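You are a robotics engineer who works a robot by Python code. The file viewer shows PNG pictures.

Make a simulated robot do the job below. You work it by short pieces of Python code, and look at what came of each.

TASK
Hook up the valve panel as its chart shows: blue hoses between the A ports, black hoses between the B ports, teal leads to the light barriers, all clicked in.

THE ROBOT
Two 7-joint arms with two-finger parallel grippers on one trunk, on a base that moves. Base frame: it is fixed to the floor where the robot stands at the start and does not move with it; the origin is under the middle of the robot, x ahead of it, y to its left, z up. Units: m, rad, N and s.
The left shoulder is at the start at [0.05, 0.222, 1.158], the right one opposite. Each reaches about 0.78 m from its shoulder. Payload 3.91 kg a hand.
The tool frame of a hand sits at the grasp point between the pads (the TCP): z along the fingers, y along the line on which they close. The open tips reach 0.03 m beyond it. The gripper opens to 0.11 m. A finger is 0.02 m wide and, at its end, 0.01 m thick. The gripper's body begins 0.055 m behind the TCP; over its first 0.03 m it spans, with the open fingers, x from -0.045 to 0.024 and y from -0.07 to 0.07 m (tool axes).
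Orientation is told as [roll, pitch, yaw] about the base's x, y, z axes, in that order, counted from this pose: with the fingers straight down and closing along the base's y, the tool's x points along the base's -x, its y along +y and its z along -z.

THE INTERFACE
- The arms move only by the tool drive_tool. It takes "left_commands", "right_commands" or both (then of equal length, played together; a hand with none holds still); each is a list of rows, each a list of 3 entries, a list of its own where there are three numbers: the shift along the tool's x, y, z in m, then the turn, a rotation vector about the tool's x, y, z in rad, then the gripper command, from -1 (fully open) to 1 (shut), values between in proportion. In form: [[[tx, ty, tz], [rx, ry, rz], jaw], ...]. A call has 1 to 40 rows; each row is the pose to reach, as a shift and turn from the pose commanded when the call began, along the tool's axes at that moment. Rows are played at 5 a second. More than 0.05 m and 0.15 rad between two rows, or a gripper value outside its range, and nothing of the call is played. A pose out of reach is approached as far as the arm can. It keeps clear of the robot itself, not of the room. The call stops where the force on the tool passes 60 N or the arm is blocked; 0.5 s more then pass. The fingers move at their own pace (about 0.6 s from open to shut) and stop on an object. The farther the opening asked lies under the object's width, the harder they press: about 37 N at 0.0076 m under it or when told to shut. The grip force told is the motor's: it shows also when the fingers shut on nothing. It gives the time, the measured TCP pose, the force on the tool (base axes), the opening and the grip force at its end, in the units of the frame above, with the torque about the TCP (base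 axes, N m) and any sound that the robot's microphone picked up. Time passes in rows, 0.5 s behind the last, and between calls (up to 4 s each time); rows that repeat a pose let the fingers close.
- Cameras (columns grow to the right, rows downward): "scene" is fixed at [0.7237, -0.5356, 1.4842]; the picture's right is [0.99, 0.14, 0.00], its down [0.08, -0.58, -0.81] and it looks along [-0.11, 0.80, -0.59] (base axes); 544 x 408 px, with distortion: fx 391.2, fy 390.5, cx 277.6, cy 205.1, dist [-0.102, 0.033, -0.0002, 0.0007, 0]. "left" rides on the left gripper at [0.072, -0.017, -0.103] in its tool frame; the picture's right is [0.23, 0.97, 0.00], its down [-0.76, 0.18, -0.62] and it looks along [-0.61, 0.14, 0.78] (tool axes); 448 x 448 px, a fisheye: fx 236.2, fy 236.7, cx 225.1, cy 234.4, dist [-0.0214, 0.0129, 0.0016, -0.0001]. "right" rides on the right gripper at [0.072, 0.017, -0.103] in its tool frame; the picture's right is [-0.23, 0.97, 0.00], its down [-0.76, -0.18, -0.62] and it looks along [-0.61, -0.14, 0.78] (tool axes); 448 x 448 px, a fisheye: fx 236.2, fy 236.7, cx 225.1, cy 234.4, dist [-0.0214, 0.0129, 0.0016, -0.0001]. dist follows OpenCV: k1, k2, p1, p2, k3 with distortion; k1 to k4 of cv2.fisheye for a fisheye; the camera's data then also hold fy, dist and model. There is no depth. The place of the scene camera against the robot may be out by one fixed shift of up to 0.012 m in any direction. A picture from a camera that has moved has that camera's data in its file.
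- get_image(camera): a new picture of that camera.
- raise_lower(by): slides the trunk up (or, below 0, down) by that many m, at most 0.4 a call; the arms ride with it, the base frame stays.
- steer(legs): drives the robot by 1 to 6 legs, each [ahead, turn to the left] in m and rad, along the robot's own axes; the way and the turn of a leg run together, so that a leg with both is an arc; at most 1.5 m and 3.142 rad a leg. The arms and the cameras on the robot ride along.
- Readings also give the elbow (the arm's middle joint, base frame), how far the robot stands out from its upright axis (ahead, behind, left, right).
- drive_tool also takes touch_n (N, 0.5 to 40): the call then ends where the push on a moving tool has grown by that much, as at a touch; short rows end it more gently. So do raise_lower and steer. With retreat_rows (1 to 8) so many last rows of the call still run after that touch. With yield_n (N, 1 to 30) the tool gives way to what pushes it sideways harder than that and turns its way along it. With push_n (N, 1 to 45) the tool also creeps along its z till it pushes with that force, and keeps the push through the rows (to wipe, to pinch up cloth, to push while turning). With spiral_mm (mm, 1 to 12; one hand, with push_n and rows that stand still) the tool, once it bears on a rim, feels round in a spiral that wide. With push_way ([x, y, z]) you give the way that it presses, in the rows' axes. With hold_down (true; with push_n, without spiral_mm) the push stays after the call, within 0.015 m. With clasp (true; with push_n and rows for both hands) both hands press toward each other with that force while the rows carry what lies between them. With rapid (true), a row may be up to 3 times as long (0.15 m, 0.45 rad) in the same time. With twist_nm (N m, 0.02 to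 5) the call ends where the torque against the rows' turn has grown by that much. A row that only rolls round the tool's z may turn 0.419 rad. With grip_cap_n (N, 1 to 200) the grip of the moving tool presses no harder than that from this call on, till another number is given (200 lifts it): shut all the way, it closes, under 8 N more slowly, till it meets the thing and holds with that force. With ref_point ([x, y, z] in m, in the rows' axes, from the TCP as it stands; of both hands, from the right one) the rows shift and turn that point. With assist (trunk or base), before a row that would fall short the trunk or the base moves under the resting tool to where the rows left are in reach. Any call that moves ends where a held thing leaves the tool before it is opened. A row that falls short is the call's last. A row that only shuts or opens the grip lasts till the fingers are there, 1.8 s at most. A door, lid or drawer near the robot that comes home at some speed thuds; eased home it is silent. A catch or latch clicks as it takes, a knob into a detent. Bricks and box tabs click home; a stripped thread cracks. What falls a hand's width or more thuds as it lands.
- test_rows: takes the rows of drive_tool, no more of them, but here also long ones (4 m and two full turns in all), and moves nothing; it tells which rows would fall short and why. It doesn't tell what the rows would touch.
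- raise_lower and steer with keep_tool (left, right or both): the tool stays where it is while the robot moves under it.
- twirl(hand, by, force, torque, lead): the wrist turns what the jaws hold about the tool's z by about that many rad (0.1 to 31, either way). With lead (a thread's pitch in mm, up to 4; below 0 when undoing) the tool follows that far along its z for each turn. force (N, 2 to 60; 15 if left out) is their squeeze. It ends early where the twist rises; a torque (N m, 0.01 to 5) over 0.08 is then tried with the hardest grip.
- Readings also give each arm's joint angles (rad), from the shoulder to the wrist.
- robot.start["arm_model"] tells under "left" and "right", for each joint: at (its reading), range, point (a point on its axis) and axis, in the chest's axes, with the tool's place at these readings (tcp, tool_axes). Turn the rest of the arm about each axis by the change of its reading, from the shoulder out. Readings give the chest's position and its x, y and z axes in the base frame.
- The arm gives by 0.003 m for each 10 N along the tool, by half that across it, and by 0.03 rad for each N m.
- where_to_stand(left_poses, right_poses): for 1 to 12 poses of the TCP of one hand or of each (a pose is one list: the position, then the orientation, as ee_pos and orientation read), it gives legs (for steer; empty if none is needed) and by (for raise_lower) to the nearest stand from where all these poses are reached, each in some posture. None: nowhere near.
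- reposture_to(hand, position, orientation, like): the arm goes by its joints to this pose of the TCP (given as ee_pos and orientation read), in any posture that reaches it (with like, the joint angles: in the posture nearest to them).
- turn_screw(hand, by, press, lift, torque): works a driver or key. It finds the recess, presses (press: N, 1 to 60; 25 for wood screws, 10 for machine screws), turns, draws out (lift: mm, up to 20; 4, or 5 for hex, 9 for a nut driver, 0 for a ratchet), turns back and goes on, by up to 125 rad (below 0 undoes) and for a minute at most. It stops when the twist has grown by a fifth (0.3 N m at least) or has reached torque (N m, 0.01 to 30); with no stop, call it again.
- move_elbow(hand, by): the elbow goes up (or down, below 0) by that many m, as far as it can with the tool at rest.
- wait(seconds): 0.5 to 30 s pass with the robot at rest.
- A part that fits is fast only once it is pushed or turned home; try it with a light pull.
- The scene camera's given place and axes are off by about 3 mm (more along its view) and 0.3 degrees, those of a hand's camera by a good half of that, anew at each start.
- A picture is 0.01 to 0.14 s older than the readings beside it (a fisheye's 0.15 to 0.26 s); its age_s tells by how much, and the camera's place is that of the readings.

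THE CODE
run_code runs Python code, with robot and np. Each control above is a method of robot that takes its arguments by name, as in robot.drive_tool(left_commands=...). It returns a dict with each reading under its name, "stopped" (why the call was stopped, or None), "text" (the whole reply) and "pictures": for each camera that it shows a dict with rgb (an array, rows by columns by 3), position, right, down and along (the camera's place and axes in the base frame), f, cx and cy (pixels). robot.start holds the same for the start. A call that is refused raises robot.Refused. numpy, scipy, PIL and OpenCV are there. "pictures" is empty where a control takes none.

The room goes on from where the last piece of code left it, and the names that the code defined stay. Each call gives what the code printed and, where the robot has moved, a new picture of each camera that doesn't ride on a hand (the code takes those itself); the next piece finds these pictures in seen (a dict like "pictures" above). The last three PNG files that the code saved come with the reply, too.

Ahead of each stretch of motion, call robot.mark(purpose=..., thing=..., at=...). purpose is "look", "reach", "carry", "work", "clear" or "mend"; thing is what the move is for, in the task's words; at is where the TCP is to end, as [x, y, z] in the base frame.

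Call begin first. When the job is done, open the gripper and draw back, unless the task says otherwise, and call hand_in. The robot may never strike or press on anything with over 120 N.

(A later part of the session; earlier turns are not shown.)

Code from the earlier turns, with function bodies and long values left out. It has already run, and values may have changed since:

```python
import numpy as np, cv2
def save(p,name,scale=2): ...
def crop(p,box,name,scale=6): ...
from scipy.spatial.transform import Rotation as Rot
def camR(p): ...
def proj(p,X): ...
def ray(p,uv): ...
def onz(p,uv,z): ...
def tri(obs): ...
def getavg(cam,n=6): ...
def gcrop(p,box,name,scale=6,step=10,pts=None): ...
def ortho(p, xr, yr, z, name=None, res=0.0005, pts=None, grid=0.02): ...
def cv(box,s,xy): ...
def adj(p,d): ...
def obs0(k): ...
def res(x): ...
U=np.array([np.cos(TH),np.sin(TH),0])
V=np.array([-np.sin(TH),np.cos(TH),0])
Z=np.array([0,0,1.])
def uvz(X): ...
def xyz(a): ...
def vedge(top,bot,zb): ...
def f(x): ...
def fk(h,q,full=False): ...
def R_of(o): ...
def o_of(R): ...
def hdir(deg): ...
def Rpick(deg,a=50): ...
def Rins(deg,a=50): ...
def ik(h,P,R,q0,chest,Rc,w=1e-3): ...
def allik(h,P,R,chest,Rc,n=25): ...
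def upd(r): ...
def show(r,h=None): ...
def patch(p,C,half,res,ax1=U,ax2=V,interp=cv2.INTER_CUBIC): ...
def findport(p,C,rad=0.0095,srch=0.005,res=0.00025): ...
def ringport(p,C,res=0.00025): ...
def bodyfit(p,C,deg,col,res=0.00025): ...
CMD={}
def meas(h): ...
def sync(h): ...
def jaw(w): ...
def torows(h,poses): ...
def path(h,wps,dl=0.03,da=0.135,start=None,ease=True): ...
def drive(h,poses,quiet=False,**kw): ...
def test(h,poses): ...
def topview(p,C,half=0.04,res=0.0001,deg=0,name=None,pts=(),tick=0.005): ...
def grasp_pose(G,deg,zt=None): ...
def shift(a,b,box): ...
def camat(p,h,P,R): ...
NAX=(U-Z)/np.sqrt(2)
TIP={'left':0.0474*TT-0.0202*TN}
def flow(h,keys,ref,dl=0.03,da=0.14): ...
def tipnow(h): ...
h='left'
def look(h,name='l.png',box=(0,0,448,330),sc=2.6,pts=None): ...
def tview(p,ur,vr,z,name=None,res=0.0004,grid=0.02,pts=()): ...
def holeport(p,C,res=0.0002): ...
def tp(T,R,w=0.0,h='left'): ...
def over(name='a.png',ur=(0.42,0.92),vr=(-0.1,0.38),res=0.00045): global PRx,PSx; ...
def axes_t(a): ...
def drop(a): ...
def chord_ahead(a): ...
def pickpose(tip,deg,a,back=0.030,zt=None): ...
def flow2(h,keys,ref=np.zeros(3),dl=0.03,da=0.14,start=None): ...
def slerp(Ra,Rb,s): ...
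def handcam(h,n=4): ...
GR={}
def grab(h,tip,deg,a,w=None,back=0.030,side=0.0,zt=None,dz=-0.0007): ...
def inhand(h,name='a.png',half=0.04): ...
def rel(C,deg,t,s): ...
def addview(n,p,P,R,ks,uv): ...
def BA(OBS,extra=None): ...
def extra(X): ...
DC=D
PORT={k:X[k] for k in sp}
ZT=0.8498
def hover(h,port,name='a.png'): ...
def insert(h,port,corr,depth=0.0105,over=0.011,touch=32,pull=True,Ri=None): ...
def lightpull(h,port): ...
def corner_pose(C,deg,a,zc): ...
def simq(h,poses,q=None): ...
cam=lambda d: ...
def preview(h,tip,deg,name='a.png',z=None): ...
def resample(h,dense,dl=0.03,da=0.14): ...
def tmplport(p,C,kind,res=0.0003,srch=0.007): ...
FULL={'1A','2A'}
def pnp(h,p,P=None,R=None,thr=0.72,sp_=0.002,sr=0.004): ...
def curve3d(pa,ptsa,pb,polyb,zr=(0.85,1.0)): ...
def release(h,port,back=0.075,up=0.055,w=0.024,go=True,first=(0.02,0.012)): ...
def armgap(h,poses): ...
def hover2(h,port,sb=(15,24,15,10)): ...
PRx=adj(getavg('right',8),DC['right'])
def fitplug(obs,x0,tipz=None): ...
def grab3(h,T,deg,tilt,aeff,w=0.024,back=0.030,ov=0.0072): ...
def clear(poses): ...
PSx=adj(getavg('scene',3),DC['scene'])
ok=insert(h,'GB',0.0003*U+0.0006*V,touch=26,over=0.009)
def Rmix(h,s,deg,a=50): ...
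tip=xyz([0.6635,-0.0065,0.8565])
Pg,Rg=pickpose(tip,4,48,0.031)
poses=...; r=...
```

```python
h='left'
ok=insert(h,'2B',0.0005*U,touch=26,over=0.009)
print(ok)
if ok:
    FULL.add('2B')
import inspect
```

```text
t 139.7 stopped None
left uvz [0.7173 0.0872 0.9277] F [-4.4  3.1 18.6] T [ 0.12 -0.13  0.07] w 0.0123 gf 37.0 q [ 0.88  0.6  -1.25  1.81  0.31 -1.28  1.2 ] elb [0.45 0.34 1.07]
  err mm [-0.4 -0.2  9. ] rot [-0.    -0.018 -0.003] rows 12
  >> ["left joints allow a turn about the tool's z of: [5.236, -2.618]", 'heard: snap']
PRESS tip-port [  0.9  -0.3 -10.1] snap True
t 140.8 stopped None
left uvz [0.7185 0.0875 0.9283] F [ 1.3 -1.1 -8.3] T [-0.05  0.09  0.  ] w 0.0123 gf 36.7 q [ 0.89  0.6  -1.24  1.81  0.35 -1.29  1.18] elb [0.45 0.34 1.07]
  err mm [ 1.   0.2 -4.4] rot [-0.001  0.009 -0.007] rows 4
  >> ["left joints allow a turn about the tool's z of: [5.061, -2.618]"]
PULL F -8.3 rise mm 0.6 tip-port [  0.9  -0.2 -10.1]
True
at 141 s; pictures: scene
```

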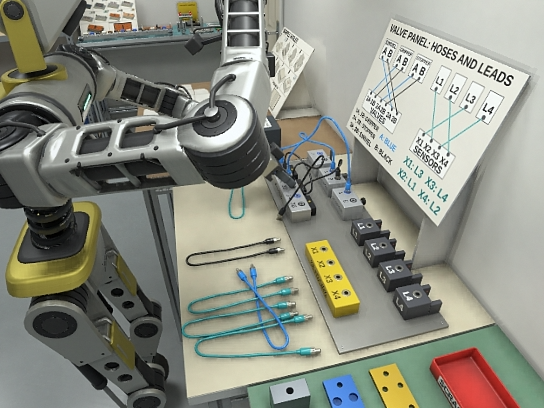

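```python
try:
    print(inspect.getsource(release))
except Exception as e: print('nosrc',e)
import dis
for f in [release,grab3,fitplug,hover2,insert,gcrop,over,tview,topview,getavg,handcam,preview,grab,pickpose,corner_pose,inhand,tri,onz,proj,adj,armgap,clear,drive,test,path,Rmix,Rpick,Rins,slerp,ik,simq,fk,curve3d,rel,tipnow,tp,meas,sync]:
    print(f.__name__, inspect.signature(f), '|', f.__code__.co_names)
pl=robot.get_image(camera='left'); pr=robot.get_image(camera='right')
from PIL import Image
print(pl.keys())
```

```text
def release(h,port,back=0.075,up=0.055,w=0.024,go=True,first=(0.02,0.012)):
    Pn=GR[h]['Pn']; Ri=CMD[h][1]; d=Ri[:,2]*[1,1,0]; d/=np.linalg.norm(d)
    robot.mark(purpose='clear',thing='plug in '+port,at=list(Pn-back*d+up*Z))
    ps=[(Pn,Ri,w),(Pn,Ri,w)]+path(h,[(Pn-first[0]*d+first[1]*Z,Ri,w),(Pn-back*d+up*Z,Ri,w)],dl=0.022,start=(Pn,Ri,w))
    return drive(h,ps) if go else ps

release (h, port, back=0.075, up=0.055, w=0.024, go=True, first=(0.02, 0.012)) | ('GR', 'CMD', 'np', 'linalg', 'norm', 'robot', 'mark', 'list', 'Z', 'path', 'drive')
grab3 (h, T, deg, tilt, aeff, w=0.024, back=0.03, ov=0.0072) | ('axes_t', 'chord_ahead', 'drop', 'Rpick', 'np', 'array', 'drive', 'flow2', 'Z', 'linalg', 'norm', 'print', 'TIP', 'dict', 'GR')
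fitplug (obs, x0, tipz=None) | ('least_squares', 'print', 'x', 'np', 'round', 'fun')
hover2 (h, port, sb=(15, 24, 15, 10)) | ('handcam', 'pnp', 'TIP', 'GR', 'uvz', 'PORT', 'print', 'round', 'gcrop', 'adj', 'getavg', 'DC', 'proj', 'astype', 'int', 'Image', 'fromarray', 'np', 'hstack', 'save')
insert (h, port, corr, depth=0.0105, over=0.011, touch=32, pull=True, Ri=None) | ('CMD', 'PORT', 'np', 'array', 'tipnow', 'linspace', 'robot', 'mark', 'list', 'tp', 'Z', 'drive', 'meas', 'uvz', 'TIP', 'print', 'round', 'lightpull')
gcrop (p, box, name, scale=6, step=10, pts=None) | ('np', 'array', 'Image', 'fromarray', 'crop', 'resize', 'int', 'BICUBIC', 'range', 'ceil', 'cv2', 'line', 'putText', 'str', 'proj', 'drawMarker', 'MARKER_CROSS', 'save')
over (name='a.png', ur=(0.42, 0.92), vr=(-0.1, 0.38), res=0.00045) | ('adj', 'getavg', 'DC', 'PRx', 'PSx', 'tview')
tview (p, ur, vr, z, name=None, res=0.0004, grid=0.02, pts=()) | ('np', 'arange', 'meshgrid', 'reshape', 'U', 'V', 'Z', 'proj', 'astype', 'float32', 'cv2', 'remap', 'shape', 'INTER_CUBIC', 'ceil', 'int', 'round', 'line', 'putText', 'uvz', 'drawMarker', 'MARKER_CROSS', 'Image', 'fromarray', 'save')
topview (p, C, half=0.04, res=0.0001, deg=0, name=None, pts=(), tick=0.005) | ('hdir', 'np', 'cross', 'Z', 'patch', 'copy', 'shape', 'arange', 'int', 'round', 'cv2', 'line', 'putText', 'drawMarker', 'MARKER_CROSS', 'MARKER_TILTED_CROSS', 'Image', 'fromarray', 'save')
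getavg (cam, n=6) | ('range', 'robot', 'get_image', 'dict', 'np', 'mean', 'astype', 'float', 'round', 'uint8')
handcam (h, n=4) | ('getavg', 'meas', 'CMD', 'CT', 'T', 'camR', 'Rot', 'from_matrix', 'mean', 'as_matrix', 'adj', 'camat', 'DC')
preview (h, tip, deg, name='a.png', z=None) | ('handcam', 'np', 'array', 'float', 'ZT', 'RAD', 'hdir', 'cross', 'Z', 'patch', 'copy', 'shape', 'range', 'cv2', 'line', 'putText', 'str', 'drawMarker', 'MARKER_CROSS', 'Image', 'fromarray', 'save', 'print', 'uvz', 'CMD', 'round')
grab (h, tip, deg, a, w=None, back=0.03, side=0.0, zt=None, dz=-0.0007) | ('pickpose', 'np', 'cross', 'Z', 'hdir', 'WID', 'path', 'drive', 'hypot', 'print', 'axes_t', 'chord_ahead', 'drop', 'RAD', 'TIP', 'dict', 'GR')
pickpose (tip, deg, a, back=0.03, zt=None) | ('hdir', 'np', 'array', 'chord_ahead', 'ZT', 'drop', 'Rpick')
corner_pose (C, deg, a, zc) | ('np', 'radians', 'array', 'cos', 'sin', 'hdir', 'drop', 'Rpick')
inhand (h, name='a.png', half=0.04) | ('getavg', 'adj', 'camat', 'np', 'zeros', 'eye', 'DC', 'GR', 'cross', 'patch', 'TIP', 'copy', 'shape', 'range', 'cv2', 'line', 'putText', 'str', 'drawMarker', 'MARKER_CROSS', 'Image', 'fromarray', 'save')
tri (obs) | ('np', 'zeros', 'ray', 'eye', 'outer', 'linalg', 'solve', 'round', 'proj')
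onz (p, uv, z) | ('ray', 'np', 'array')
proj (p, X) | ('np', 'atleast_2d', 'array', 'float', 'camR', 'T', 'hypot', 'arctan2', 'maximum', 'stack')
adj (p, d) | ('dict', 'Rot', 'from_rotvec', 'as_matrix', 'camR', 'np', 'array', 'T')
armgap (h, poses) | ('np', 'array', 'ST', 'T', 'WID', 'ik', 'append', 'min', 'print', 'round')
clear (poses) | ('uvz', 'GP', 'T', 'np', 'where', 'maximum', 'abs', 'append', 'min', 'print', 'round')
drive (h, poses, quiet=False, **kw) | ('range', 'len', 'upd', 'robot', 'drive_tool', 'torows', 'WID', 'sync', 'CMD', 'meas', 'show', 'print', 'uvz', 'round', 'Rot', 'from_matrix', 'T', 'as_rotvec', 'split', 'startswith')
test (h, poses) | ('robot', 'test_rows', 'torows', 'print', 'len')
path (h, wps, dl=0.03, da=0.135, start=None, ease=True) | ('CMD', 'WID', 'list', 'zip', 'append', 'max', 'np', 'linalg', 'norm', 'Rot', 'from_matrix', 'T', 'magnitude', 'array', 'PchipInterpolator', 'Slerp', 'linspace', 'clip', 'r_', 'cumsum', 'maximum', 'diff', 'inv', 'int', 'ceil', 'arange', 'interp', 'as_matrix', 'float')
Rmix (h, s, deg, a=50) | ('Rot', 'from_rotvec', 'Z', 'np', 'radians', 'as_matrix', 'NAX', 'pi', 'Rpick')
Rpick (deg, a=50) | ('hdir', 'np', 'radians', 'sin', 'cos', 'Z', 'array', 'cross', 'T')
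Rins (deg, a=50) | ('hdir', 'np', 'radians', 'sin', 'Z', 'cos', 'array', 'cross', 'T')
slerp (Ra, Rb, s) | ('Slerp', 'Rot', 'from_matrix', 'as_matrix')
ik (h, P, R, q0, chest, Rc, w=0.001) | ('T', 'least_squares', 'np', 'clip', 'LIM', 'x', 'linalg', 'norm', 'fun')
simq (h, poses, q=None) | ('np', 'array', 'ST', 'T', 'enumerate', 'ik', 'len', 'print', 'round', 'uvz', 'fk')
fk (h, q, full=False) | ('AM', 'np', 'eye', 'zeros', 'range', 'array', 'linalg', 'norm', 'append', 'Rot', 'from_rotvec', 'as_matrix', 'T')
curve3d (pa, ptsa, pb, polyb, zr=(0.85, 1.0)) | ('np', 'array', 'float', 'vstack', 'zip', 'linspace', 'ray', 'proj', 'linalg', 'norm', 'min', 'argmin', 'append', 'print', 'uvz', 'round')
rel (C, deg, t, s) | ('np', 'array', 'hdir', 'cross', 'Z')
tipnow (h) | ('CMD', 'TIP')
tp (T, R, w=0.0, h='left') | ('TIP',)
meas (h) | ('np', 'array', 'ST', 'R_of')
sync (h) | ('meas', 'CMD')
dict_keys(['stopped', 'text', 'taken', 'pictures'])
at 141 s; pictures: none, as the robot has not moved
```

```python
over('a.png',(0.56,0.92),(-0.14,0.26))
Image.fromarray(PRx['rgb']).resize((896,896),Image.BICUBIC).save('r.png')
```

```text
at 141 s; pictures: a.png, r.png
```

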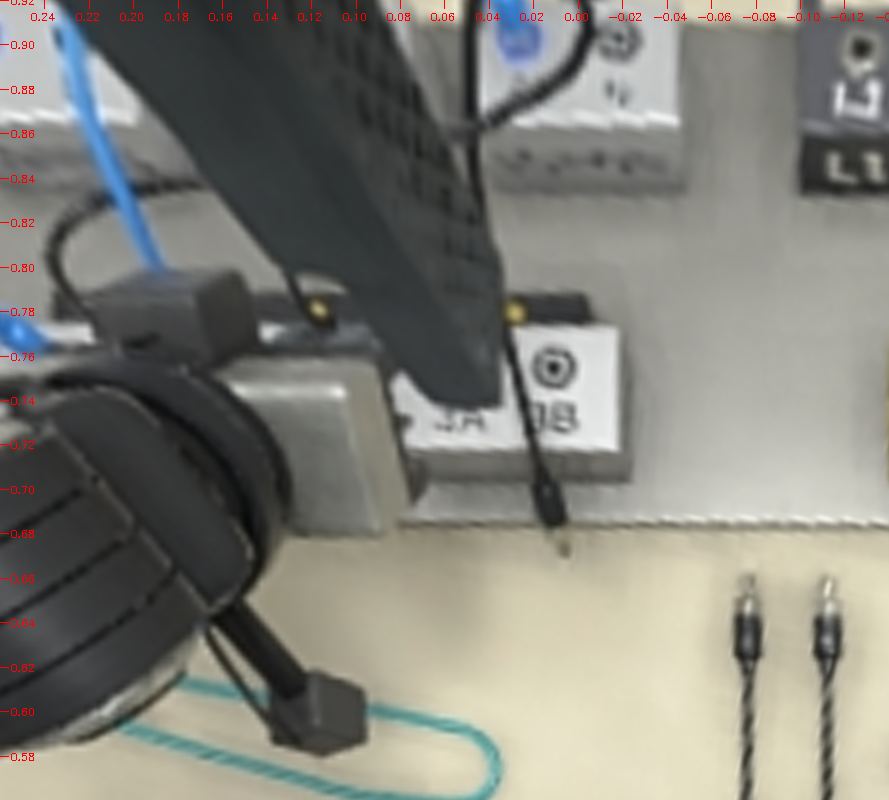

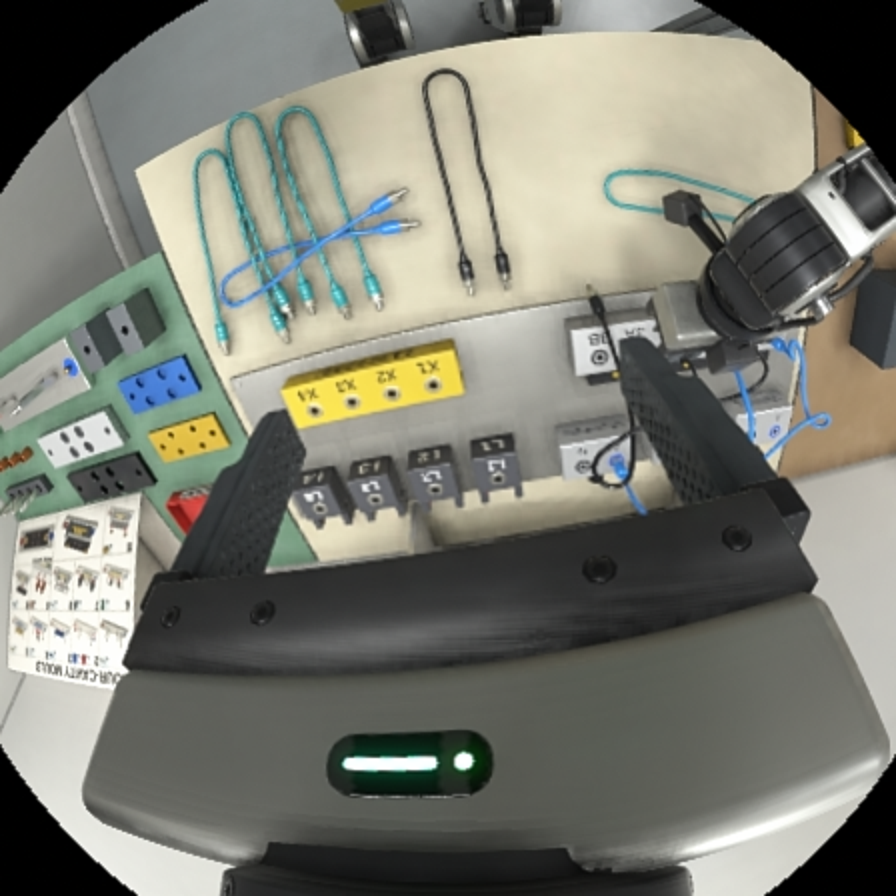

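```python
T0=xyz([0.672,0.007,0.854])
xr,yr=proj(PRx,T0)[0].round().astype(int); xs,ys=proj(PSx,T0)[0].round().astype(int); print(xr,yr,xs,ys)
i1=gcrop(PRx,(xr-15,yr-10,xr+20,yr+35),None,18,5)
i2=gcrop(PSx,(xs-15,ys-35,xs+30,ys+10),None,18,5)
Image.fromarray(np.hstack([i1,i2])).save('a.png')
```

```text
294 142 276 219
at 141 s; pictures: a.png
```

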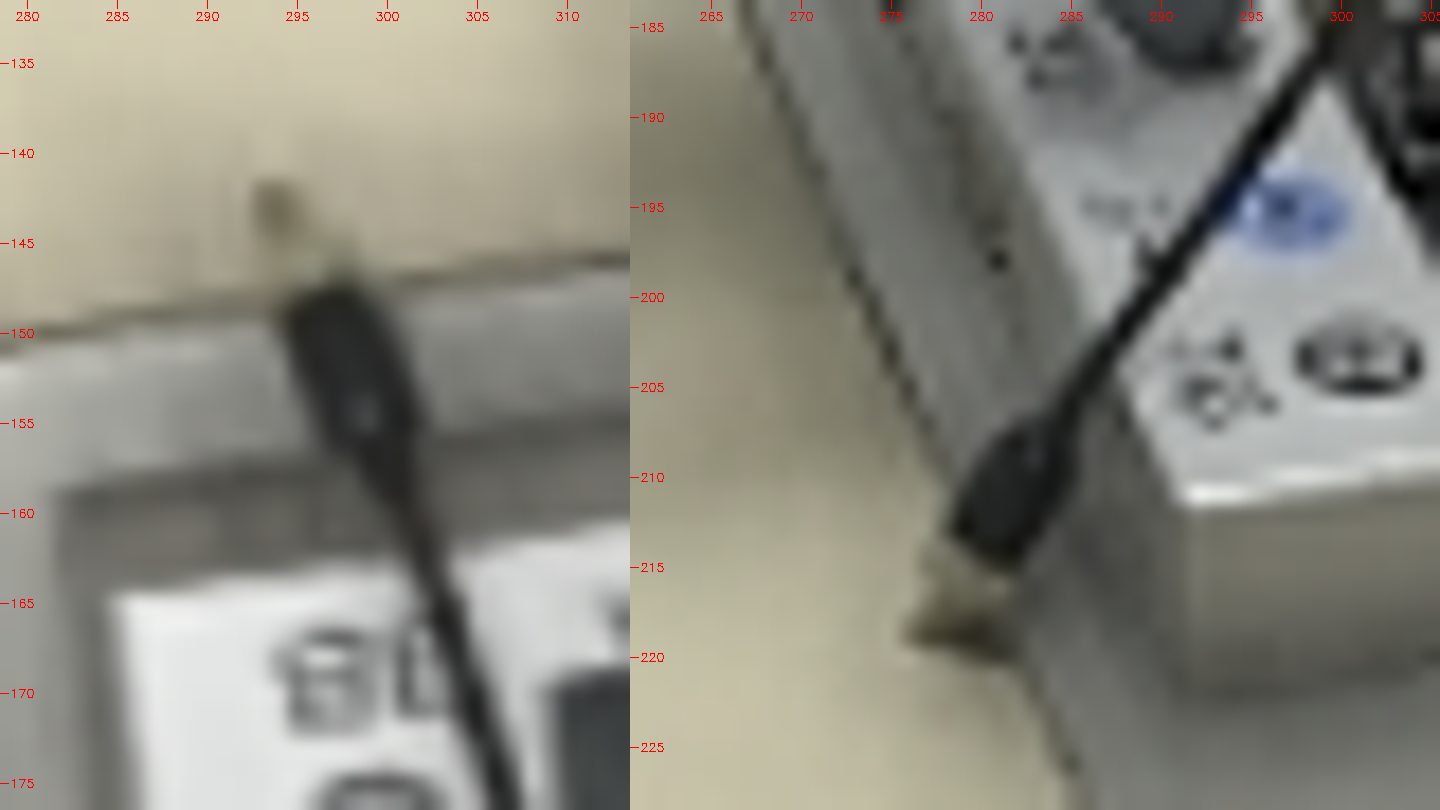

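```python
obs=[(PRx,0.0,(293.6,141.7),0.5),(PRx,0.0275,(298.1,152.3),0.3),(PRx,0.055,(301.6,161.3),2.0),
     (PSx,0.0,(276.8,218.5),0.7),(PSx,0.0275,(281.8,210.9),0.3),(PSx,0.055,(286.4,203.9),2.0)]
xk=fitplug(obs,[0.672,0.007,0.853,195,45],tipz=ZT+0.0035)
print(tri([(PRx,(298.1,152.3)),(PSx,(281.8,210.9))]))
print(uvz(tri([(PRx,(298.1,152.3)),(PSx,(281.8,210.9))])[0]))
cv_=curve3d(PSx,[(284.4,206.5),(286.4,203.9),(290,199.2),(294,194),(298,187.5)],PRx,[(299.2,155.5),(301.6,161.3),(304.5,168),(306.3,175),(310,190)])
```

```text
[  0.6723   0.0076   0.851  184.1321  57.024 ] [ 0.5  1.  -0.   0.2  0.4  1.  -1.   1.1 -0.7  0.5  0.4 -0.6  0.2]
(array([0.6342, 0.2657, 0.8741]), [array([0.1, 0.2]), array([-0.1,  0.1])])
[0.6875 0.0087 0.8741]
Traceback (most recent call last):
  File "code89", line 6, in <module>
    cv_=curve3d(PSx,[(284.4,206.5),(286.4,203.9),(290,199.2),(294,194),(298,187.5)],PRx,[(299.2,155.5),(301.6,161.3),(304.5,168),(306.3,175),(310,190)])
  File "code57", line 6, in curve3d
    q=proj(pb,Xs); D=np.linalg.norm(q[:,None]-dense[None],axis=2).min(1); i=D.argmin(); out.append(Xs[i]); print(uv,uvz(Xs[i]),q[i].round(1),round(D[i],2))
                                                                            ~~~~~~~~^^
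ValueError: attempt to get argmin of an empty sequence
at 141 s; pictures: none, as the robot has not moved
```

```python
def g3pose(T,deg,tilt,aeff,back=0.030,ov=0.0072):
    tt,tn=axes_t(aeff); tipv=(back+chord_ahead(aeff))*tt-(drop(aeff)-ov)*tn; Rg=Rpick(deg,aeff-tilt); return np.array(T)-Rg@tipv,Rg
Pg,Rg=g3pose(xyz(xk[:3]),xk[3],xk[4],46); print(uvz(Pg))
Pn=GR[h]['Pn']; Ri=CMD[h][1]; w=0.021
ps=[(Pn,Ri,w),(Pn,Ri,w)]+flow2(h,[(Pn-0.02*U+0.012*Z,Ri,w),(xyz([0.665,0.05,0.952]),slerp(Ri,Rg,0.5),0.024),(Pg+0.034*Z-0.012*U,Rg,0.026)],dl=0.022,start=(Pn,Ri,w))
test(h,ps); armgap(h,ps+[(Pg,Rg,0.024)]); simq(h,ps)
print(np.array([uvz(p[0]) for p in ps]).round(3))
```

```text
[0.679  0.008  0.8996]
10 every row is in reach
gap to other arm [0.13 0.13 0.12 0.1  0.08 0.06 0.04 0.04 0.04 0.04 0.07]
0 [ 0.88  0.59 -1.25  1.81  0.34 -1.3   1.19] 0.0 [0.45 0.34 1.07]
4 [ 0.92  0.55 -1.21  1.92  0.53 -1.54  1.2 ] 0.0 [0.46 0.33 1.07]
8 [ 0.98  0.29 -1.15  1.59  0.82 -1.7   1.16] 0.0 [0.49 0.25 1.07]
9 [ 0.98  0.29 -1.15  1.59  0.82 -1.7   1.16] 0.0 [0.49 0.25 1.07]
[[0.718 0.087 0.928]
 [0.718 0.087 0.928]
 [0.701 0.088 0.938]
 [0.686 0.08  0.945]
 [0.674 0.066 0.95 ]
 [0.665 0.049 0.952]
 [0.662 0.032 0.948]
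 [0.665 0.015 0.938]
 [0.667 0.009 0.934]
 [0.667 0.008 0.934]]
at 141 s; pictures: scene
```

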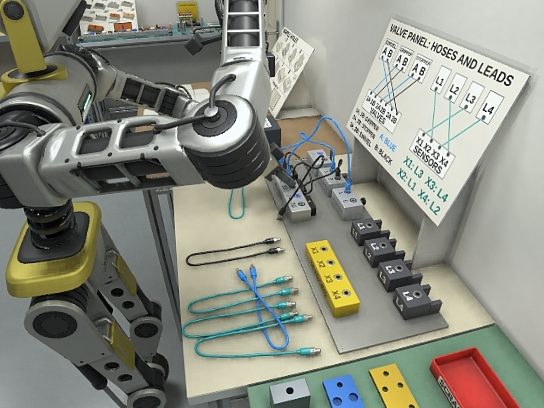

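```python
robot.mark(purpose='clear',thing='plug in 2B',at=list(ps[2][0]))
drive(h,ps[:3],quiet=True)
robot.mark(purpose='reach',thing='free plug of the second black hose',at=list(ps[-1][0]))
drive(h,ps[3:])
cl=handcam(h,5); PSx=adj(getavg('scene',4),DC['scene'])
def axpts(x,ss=(0,0.0105,0.018,0.0275,0.037,0.055)):
    t=hdir(x[3])*np.cos(np.radians(x[4]))-Z*np.sin(np.radians(x[4])); return [xyz(x[:3])-s*t for s in ss]
P_=axpts(xk); xl,yl=proj(cl,P_[3])[0].round().astype(int)
gcrop(cl,(0,0,448,300),'l.png',2.4,20)
i1=gcrop(cl,(xl-35,yl-45,xl+35,yl+45),None,9,10,pts=P_)
i2=gcrop(PSx,(xs-15,ys-35,xs+30,ys+10),None,18,5,pts=P_)
Image.fromarray(np.hstack([i1,i2])).save('a.png')
```

```text
t 143.8 stopped None
left uvz [0.6666 0.0082 0.9315] F [-0.7  0.7 -0.2] T [ 0.01  0.02 -0.01] w 0.0263 gf 0.1 q [ 0.98  0.29 -1.15  1.59  0.82 -1.7   1.15] elb [0.49 0.25 1.07]
  err mm [-0.4  0.1 -2.1] rot [ 0.004 -0.001 -0.003] rows 7
  >> ["left joints allow a turn about the tool's z of: [4.363, -2.618]"]
at 144 s; pictures: scene, l.png, a.png
```

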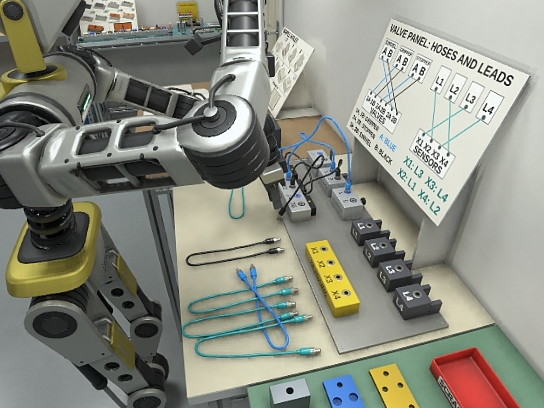

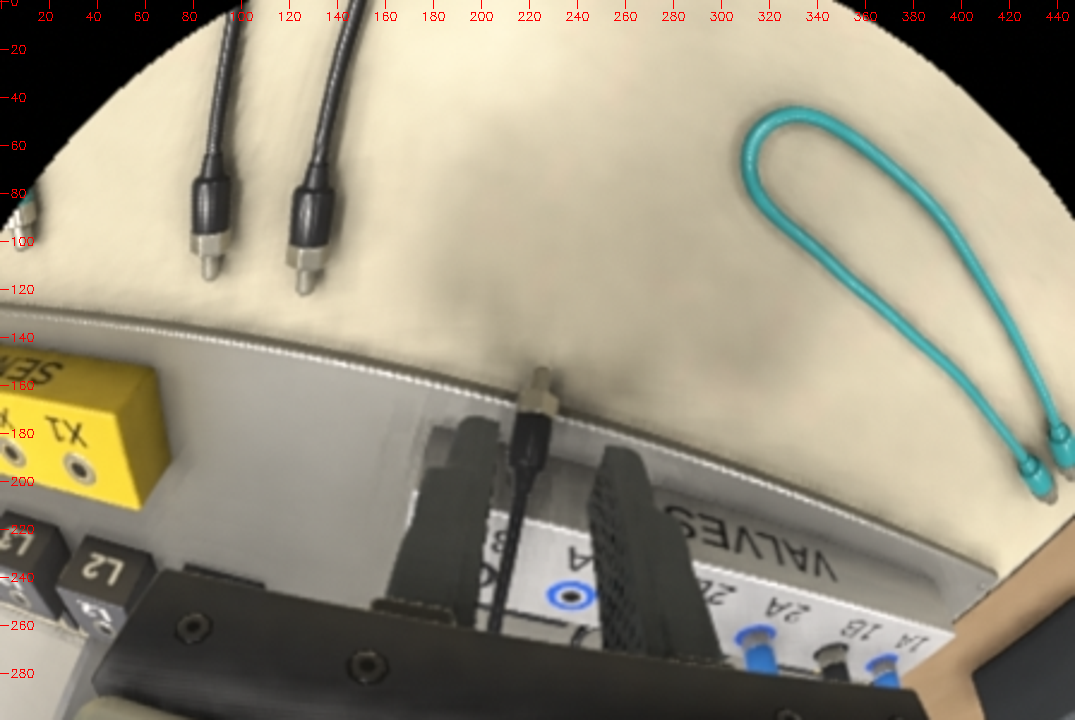

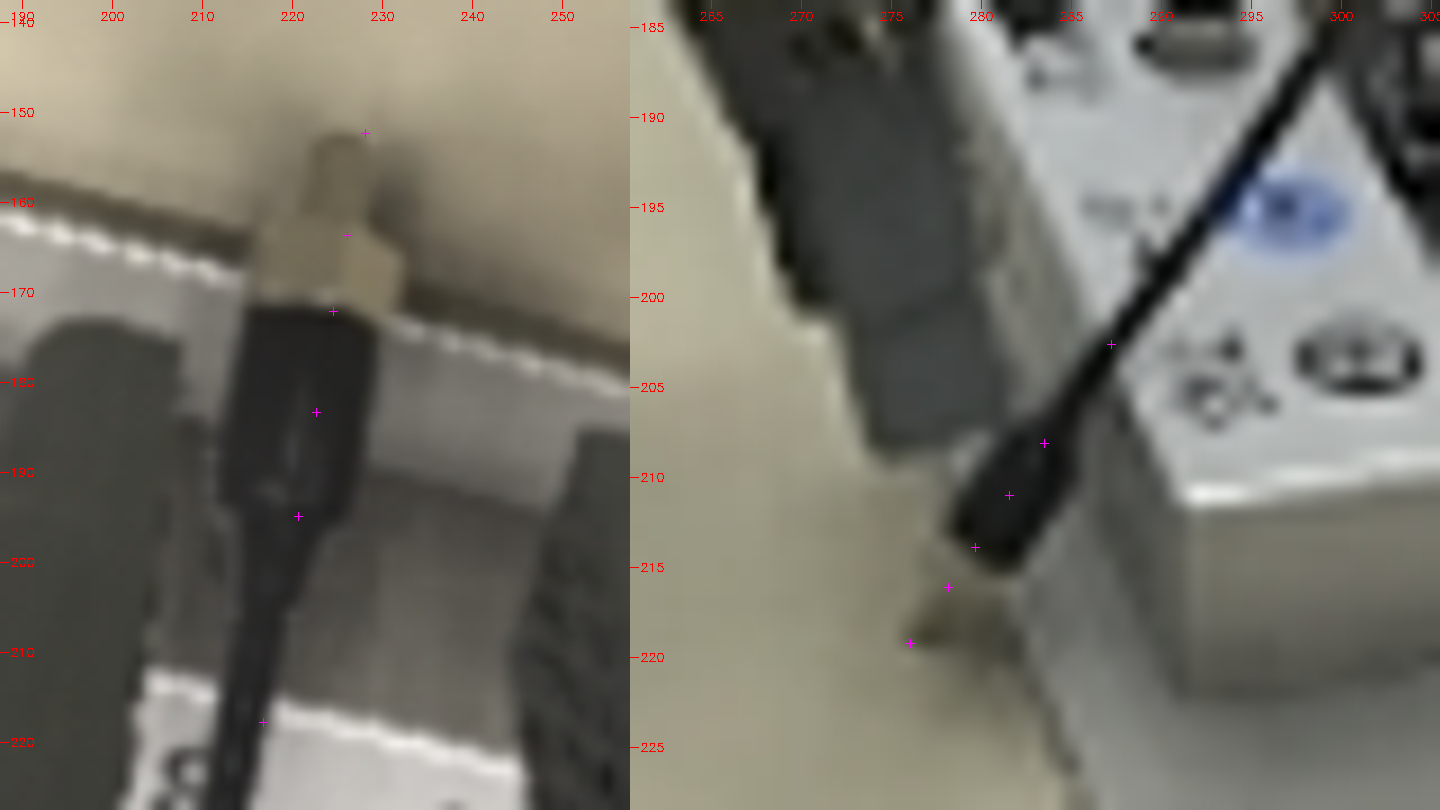

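```python
obs=[(cl,0.0,(225.7,152.8),0.6),(cl,0.018,(222.6,172.3),0.6),(cl,0.0275,(220.8,183),0.6),(cl,0.055,(214.6,217.5),2.0),
     (PSx,0.0,(276.8,218.5),0.7),(PSx,0.0275,(281.8,210.9),0.3),(PSx,0.055,(286.4,203.9),1.0)]
xk=fitplug(obs,xk,tipz=ZT+0.0035)
Pg,Rg=g3pose(xyz(xk[:3]),xk[3],xk[4],46); print(uvz(Pg))
robot.mark(purpose='reach',thing='free plug of the second black hose',at=list(Pg))
tt,tn=axes_t(46); tipv=Rg.T@(xyz(xk[:3])-Pg)
r=drive(h,flow2(h,[(Pg+0.016*Z-0.003*U,Rg,0.025),(Pg,Rg,0.024)],dl=0.012))
F=r[h+'_contact_force']
if r['stopped'] or np.linalg.norm(F)>6: print('NOT CLOSING')
else:
    r=drive(h,[(Pg,Rg,0.0)]); TIP[h]=tipv; GR[h]=dict(a=46,deg=xk[3],tt=tt,tn=tn)
    inhand(h,'a.png')
    Image.fromarray(getavg('left',2)['rgb']).resize((896,896),Image.BICUBIC).save('l.png')
```

```text
[  0.6734   0.0061   0.8511 184.106   60.3827] [ 0.4  0.2 -0.1 -0.  -0.2  0.3  0.2 -0.  -0.2  1.5 -0.5  0.8  0.4 -1.3  0.4]
[0.6773 0.0063 0.9   ]
t 144.9 stopped None
left uvz [0.6776 0.0075 0.8984] F [ 0.1 -0.3  1.1] T [-0.02 -0.01  0.01] w 0.0246 gf 0.1 q [ 0.95  0.28 -1.21  1.53  0.73 -1.58  1.16] elb [0.49 0.25 1.06]
  err mm [ 0.3  1.2 -1.6] rot [ 0.    -0.004 -0.001] rows 5
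  >> ["left joints allow a turn about the tool's z of: [4.538, -2.443]"]
t 145.5 stopped None
left uvz [0.6776 0.0075 0.8984] F [-0.3  0.1  0.4] T [ 0.01 -0.03  0.  ] w 0.0125 gf 37.0 q [ 0.95  0.28 -1.21  1.53  0.73 -1.58  1.16] elb [0.49 0.25 1.06]
  err mm [ 0.3  1.2 -1.6] rot [ 0.001 -0.003 -0.001] rows 1
  >> ["left joints allow a turn about the tool's z of: [4.538, -2.443]"]
at 146 s; pictures: scene, a.png, l.png
```

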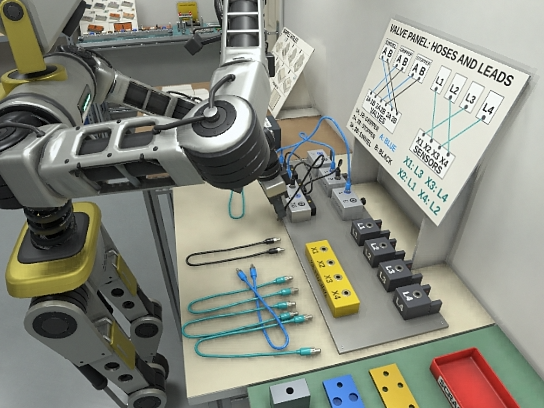

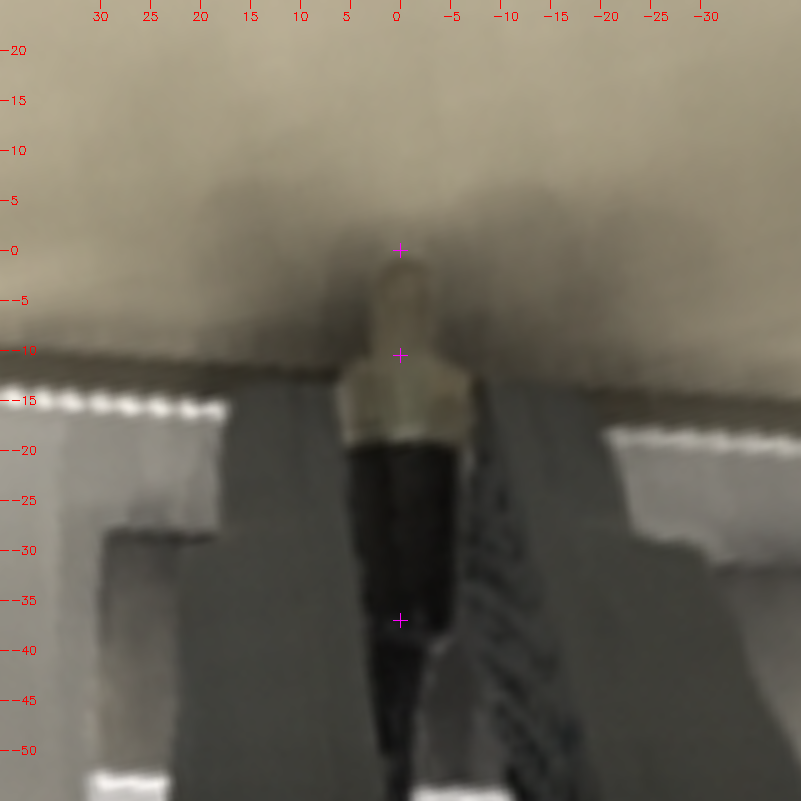

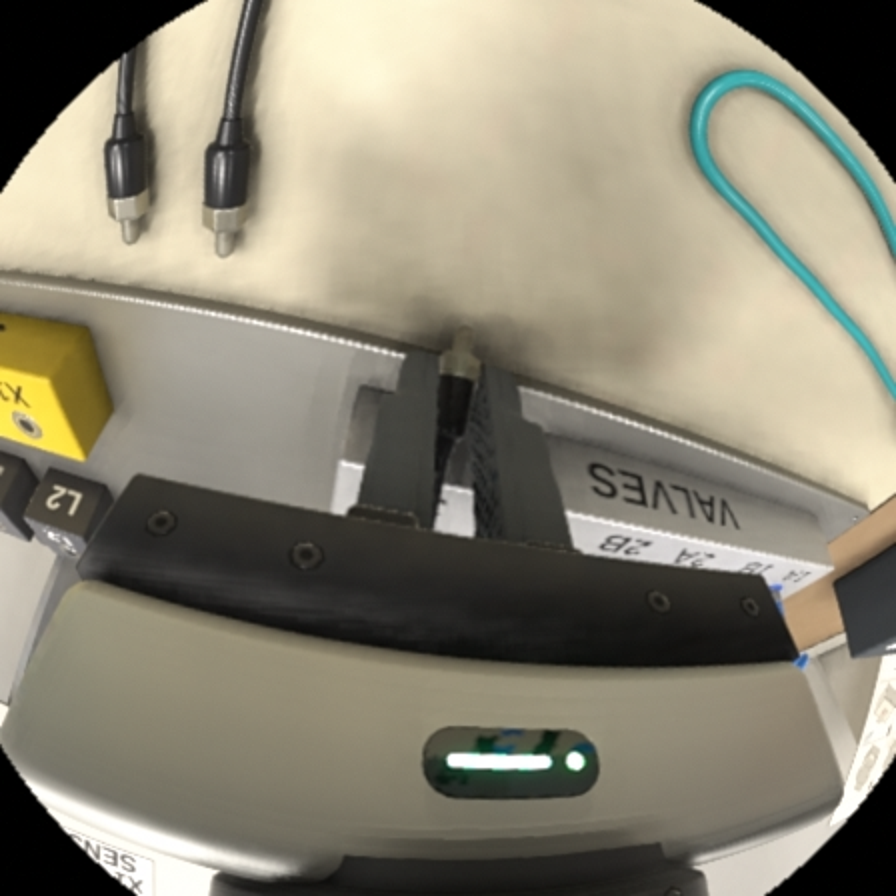

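```python
tt,tn=GR[h]['tt'],GR[h]['tn']; TIP[h]=TIP[h]-0.0011*tt; TIP[h][1]=0; print(TIP[h])
Ri=Rins(6,46); Rg=CMD[h][1]; Pp=PORT['SB']
keys=[(xyz([0.668,0.003,0.885]),slerp(Rg,Ri,0.1),0),(xyz([0.70,-0.02,0.925]),slerp(Rg,Ri,0.5),0),(xyz([0.79,-0.034,0.942]),Ri,0),(Pp+0.032*Z-0.008*U-0.002*V,Ri,0),(Pp+0.016*Z,Ri,0)]
ps=flow2(h,keys,ref=TIP[h],dl=0.025)
test(h,ps); armgap(h,ps); clear(ps); simq(h,ps)
```

```text
[0.0151 0.     0.0456]
12 every row is in reach
gap to other arm [ 0.04  0.02  0.   -0.   -0.    0.01  0.02  0.04  0.05  0.07  0.08  0.08]
chart gap [0.236 0.22  0.22  0.212 0.196 0.178 0.156 0.131 0.107 0.083 0.077 0.076]
lowest body [0.97  0.99  1.004 1.007 1.003 0.996 0.987 0.986 0.982 0.971 0.962 0.961]
0 [ 0.97  0.3  -1.2   1.62  0.73 -1.64  1.2 ] 0.0 [0.49 0.26 1.07]
4 [ 1.08  0.19 -1.27  1.58  0.47 -1.59  1.29] 0.0 [0.51 0.22 1.09]
8 [ 1.16  0.07 -1.29  1.14  0.39 -1.29  1.19] 0.0 [0.52 0.19 1.11]
11 [ 1.16  0.02 -1.29  0.97  0.4  -1.16  1.15] 0.0 [0.52 0.17 1.11]
at 146 s; pictures: scene
```

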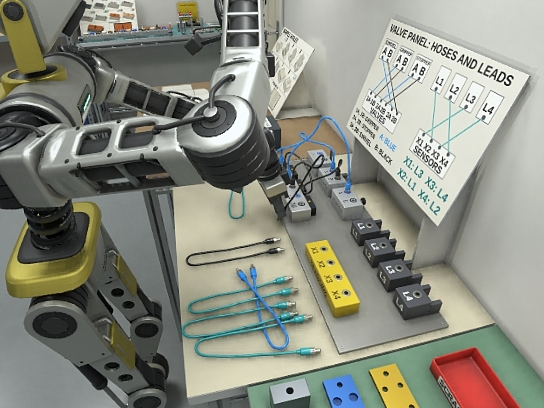

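```python
Ri=Rins(3,46); Rm_=Rins(-6,46)
keys=[(xyz([0.668,0.007,0.878]),slerp(Rg,Rm_,0.3),0),(xyz([0.69,0.006,0.908]),slerp(Rg,Rm_,0.85),0),(xyz([0.74,-0.004,0.925]),Rm_,0),(xyz([0.80,-0.022,0.935]),Rins(-1,46),0),(Pp+0.030*Z-0.010*U-0.002*V,Ri,0),(Pp+0.016*Z,Ri,0)]
ps=flow2(h,keys,ref=TIP[h],dl=0.025)
test(h,ps); armgap(h,ps); clear(ps)
```

```text
13 every row is in reach
gap to other arm [0.05 0.05 0.06 0.06 0.05 0.04 0.04 0.04 0.05 0.06 0.07 0.08 0.08]
chart gap [0.25  0.238 0.241 0.236 0.218 0.198 0.179 0.158 0.135 0.11  0.085 0.078 0.078]
lowest body [0.963 0.973 0.969 0.967 0.97  0.972 0.977 0.98  0.98  0.978 0.97  0.962 0.961]
at 146 s; pictures: scene
```

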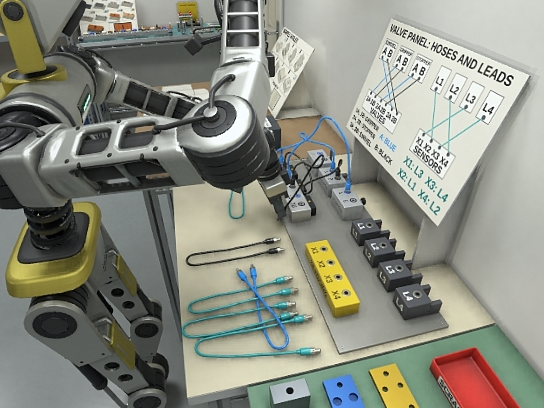

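```python
robot.mark(purpose='carry',thing='black hose plug to STOPPER B',at=list(ps[-1][0]))
drive(h,ps)
e,cc=hover2(h,'SB')
```

```text
t 148.5 stopped None
left uvz [ 0.8467 -0.0251  0.9557] F [-0.8 -0.1 -0.5] T [-0.05 -0.01  0.  ] w 0.0124 gf 37.1 q [ 1.13  0.04 -1.25  0.99  0.38 -1.14  1.08] elb [0.52 0.18 1.1 ]
  err mm [ 0.4  0.4 -3.9] rot [-0.002  0.002  0.001] rows 13
  >> ["left joints allow a turn about the tool's z of: [4.538, -2.443]"]
pnp [('SB', 0.93)] vs cmd mm [-0.8  1.3 -3.3] mrad [0.2 0.3 0.1] res [0.02] sd [2.2 0.5 1.3]
tip-port [-0.9  1.3 12.7]
at 149 s; pictures: scene, l.png, a.png
```

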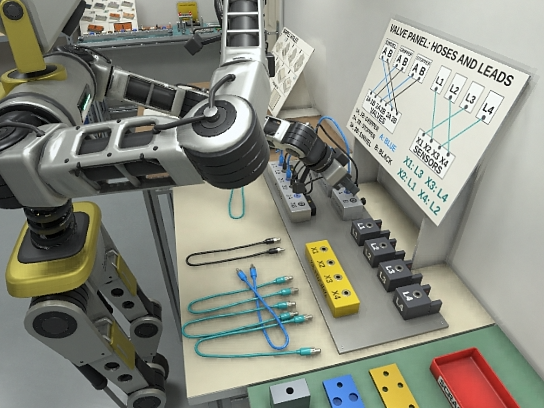

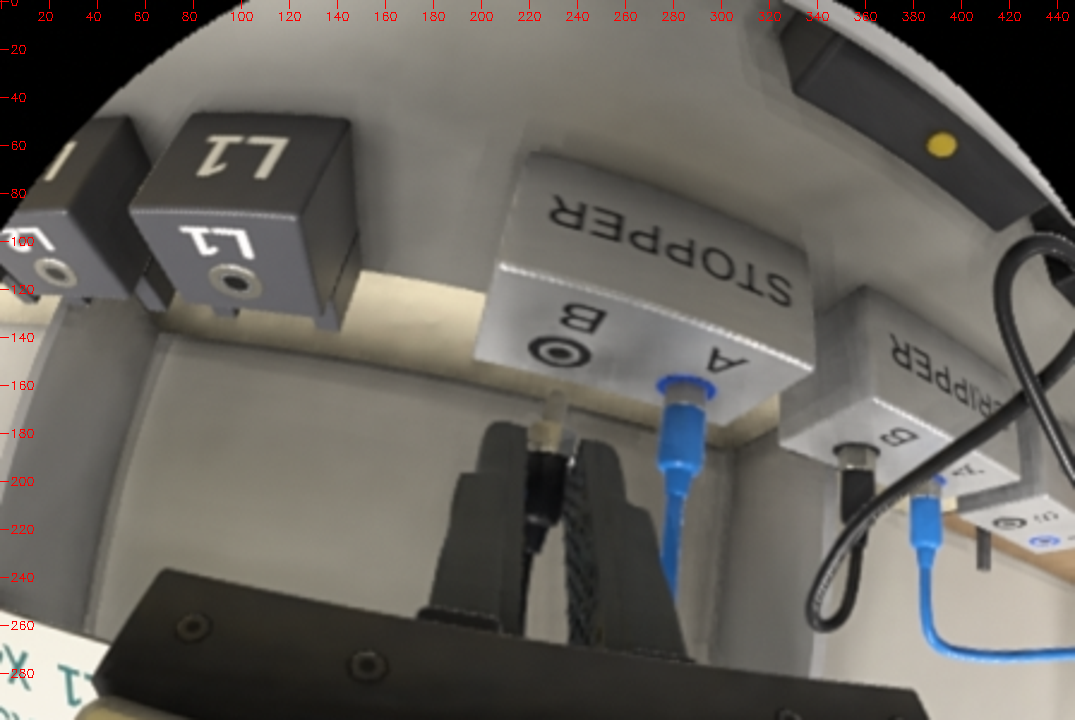

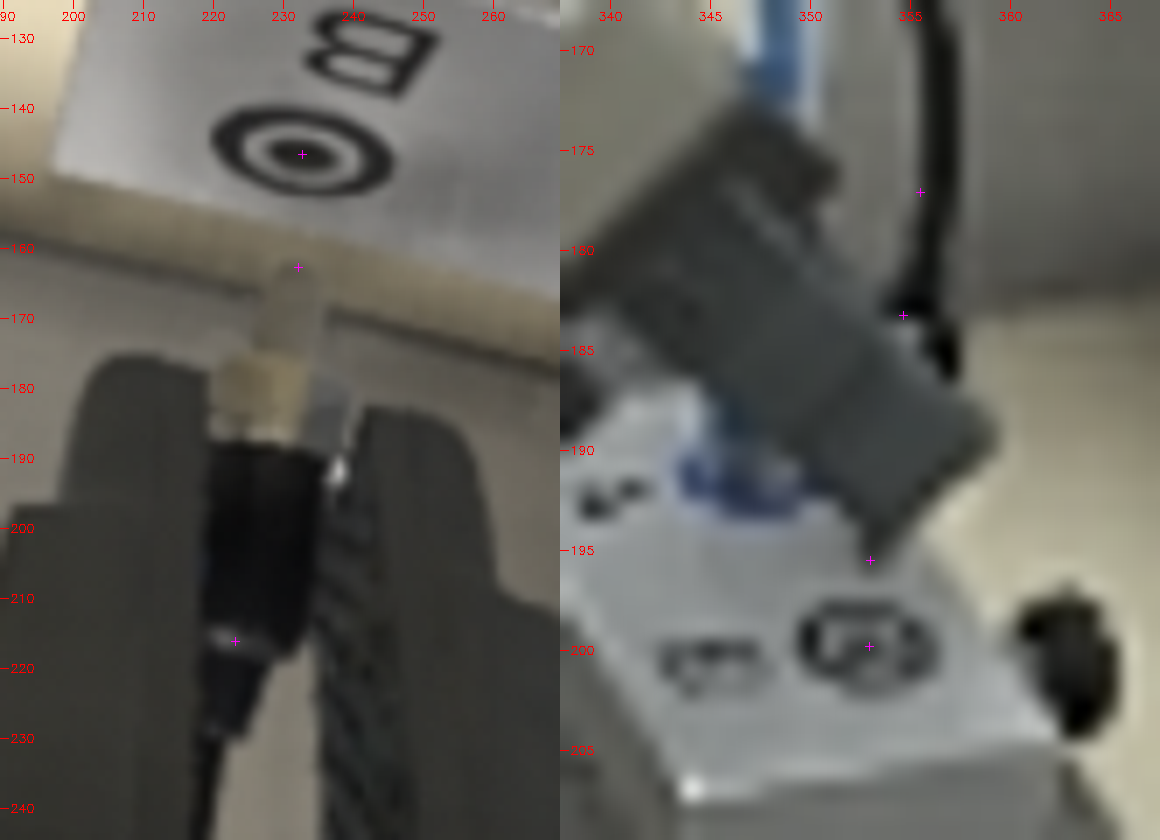

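```python
for k in ['L1','L2','SB','WB']:
    X_,s=tmplport(cc,PORT[k],k[0]); print(k,round(s,2),(uvz(X_-PORT[k])*1000).round(1),proj(cc,PORT[k]).round(1))
i1=topview(cc,PORT['L1'],0.02,0.00005*1.5); i2=topview(cc,PORT['L2'],0.02,0.00005*1.5); i3=topview(cc,PORT['SB'],0.02,0.00005*1.5)
Image.fromarray(np.hstack([i1,i2,i3])).save('a.png')
```

```text
L1 0.73 [-2.1 -0.1  0. ] [[ 98.5 118.4]]
L2 0.73 [-1.9  0.1  0. ] [[ 23.6 114.5]]
SB 0.94 [0. 0. 0.] [[232.8 146.6]]
WB 0.59 [0.9 2.6 0. ] [[419.8 217. ]]
at 149 s; pictures: a.png
```

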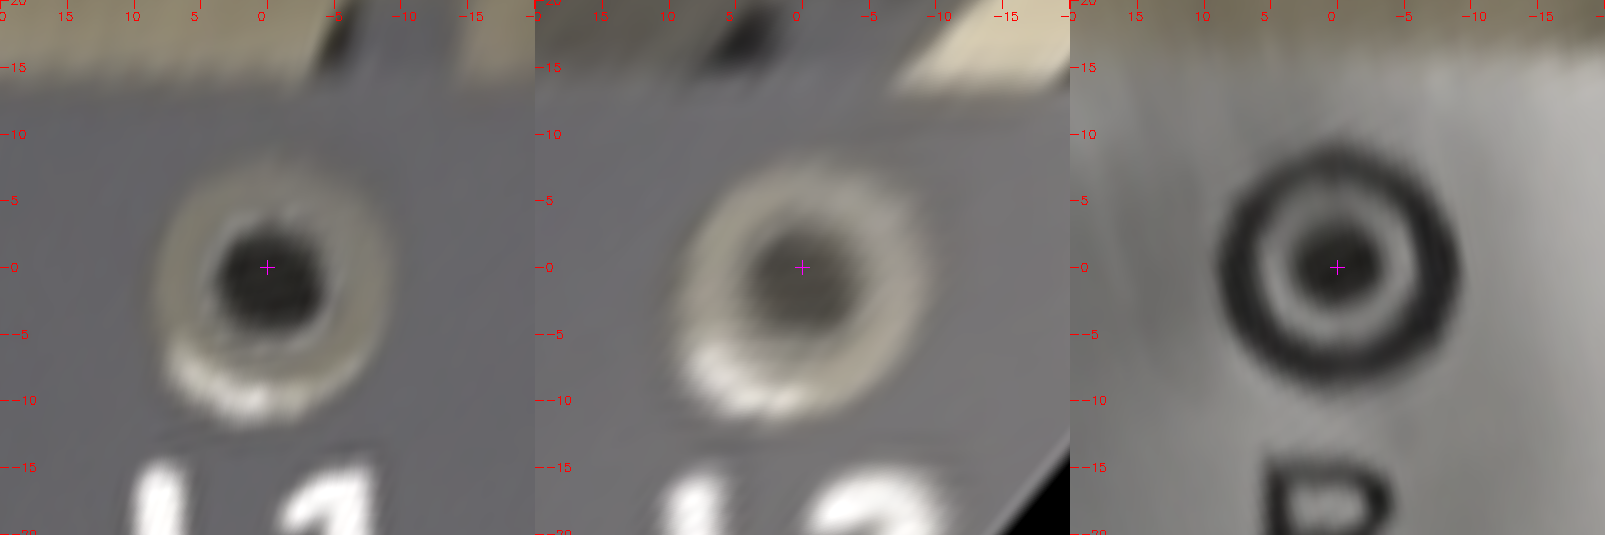

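```python
ok=insert(h,'SB',0.0007*U-0.0011*V,touch=26,over=0.009)
print(ok)
if ok: FULL.add('SB')
over('a.png',(0.40,0.74),(-0.42,0.02),res=0.0004)
```

```text
t 151.2 stopped None
left uvz [ 0.8462 -0.0258  0.9337] F [-6.4  4.  18. ] T [ 0.14 -0.2   0.12] w 0.0124 gf 36.7 q [ 1.09  0.01 -1.26  0.92  0.33 -1.07  1.1 ] elb [0.51 0.17 1.09]
  err mm [-0.9  0.9  9.6] rot [ 0.002 -0.016  0.003] rows 12
  >> ["left joints allow a turn about the tool's z of: [4.538, -2.443]", 'heard: snap']
PRESS tip-port [ 0.5 -0.1 -9.5] snap True
t 152.2 stopped None
left uvz [ 0.8474 -0.0249  0.9336] F [ 0.4  0.  -4.8] T [0.   0.05 0.  ] w 0.0124 gf 37.2 q [ 1.1   0.02 -1.25  0.93  0.35 -1.09  1.09] elb [0.51 0.17 1.09]
  err mm [ 0.7  1.2 -5.1] rot [-0.003  0.006 -0.001] rows 4
  >> ["left joints allow a turn about the tool's z of: [4.538, -2.443]"]
PULL F -4.8 rise mm -0.1 tip-port [  0.7   0.4 -10.1]
True
at 152 s; pictures: scene, a.png
```

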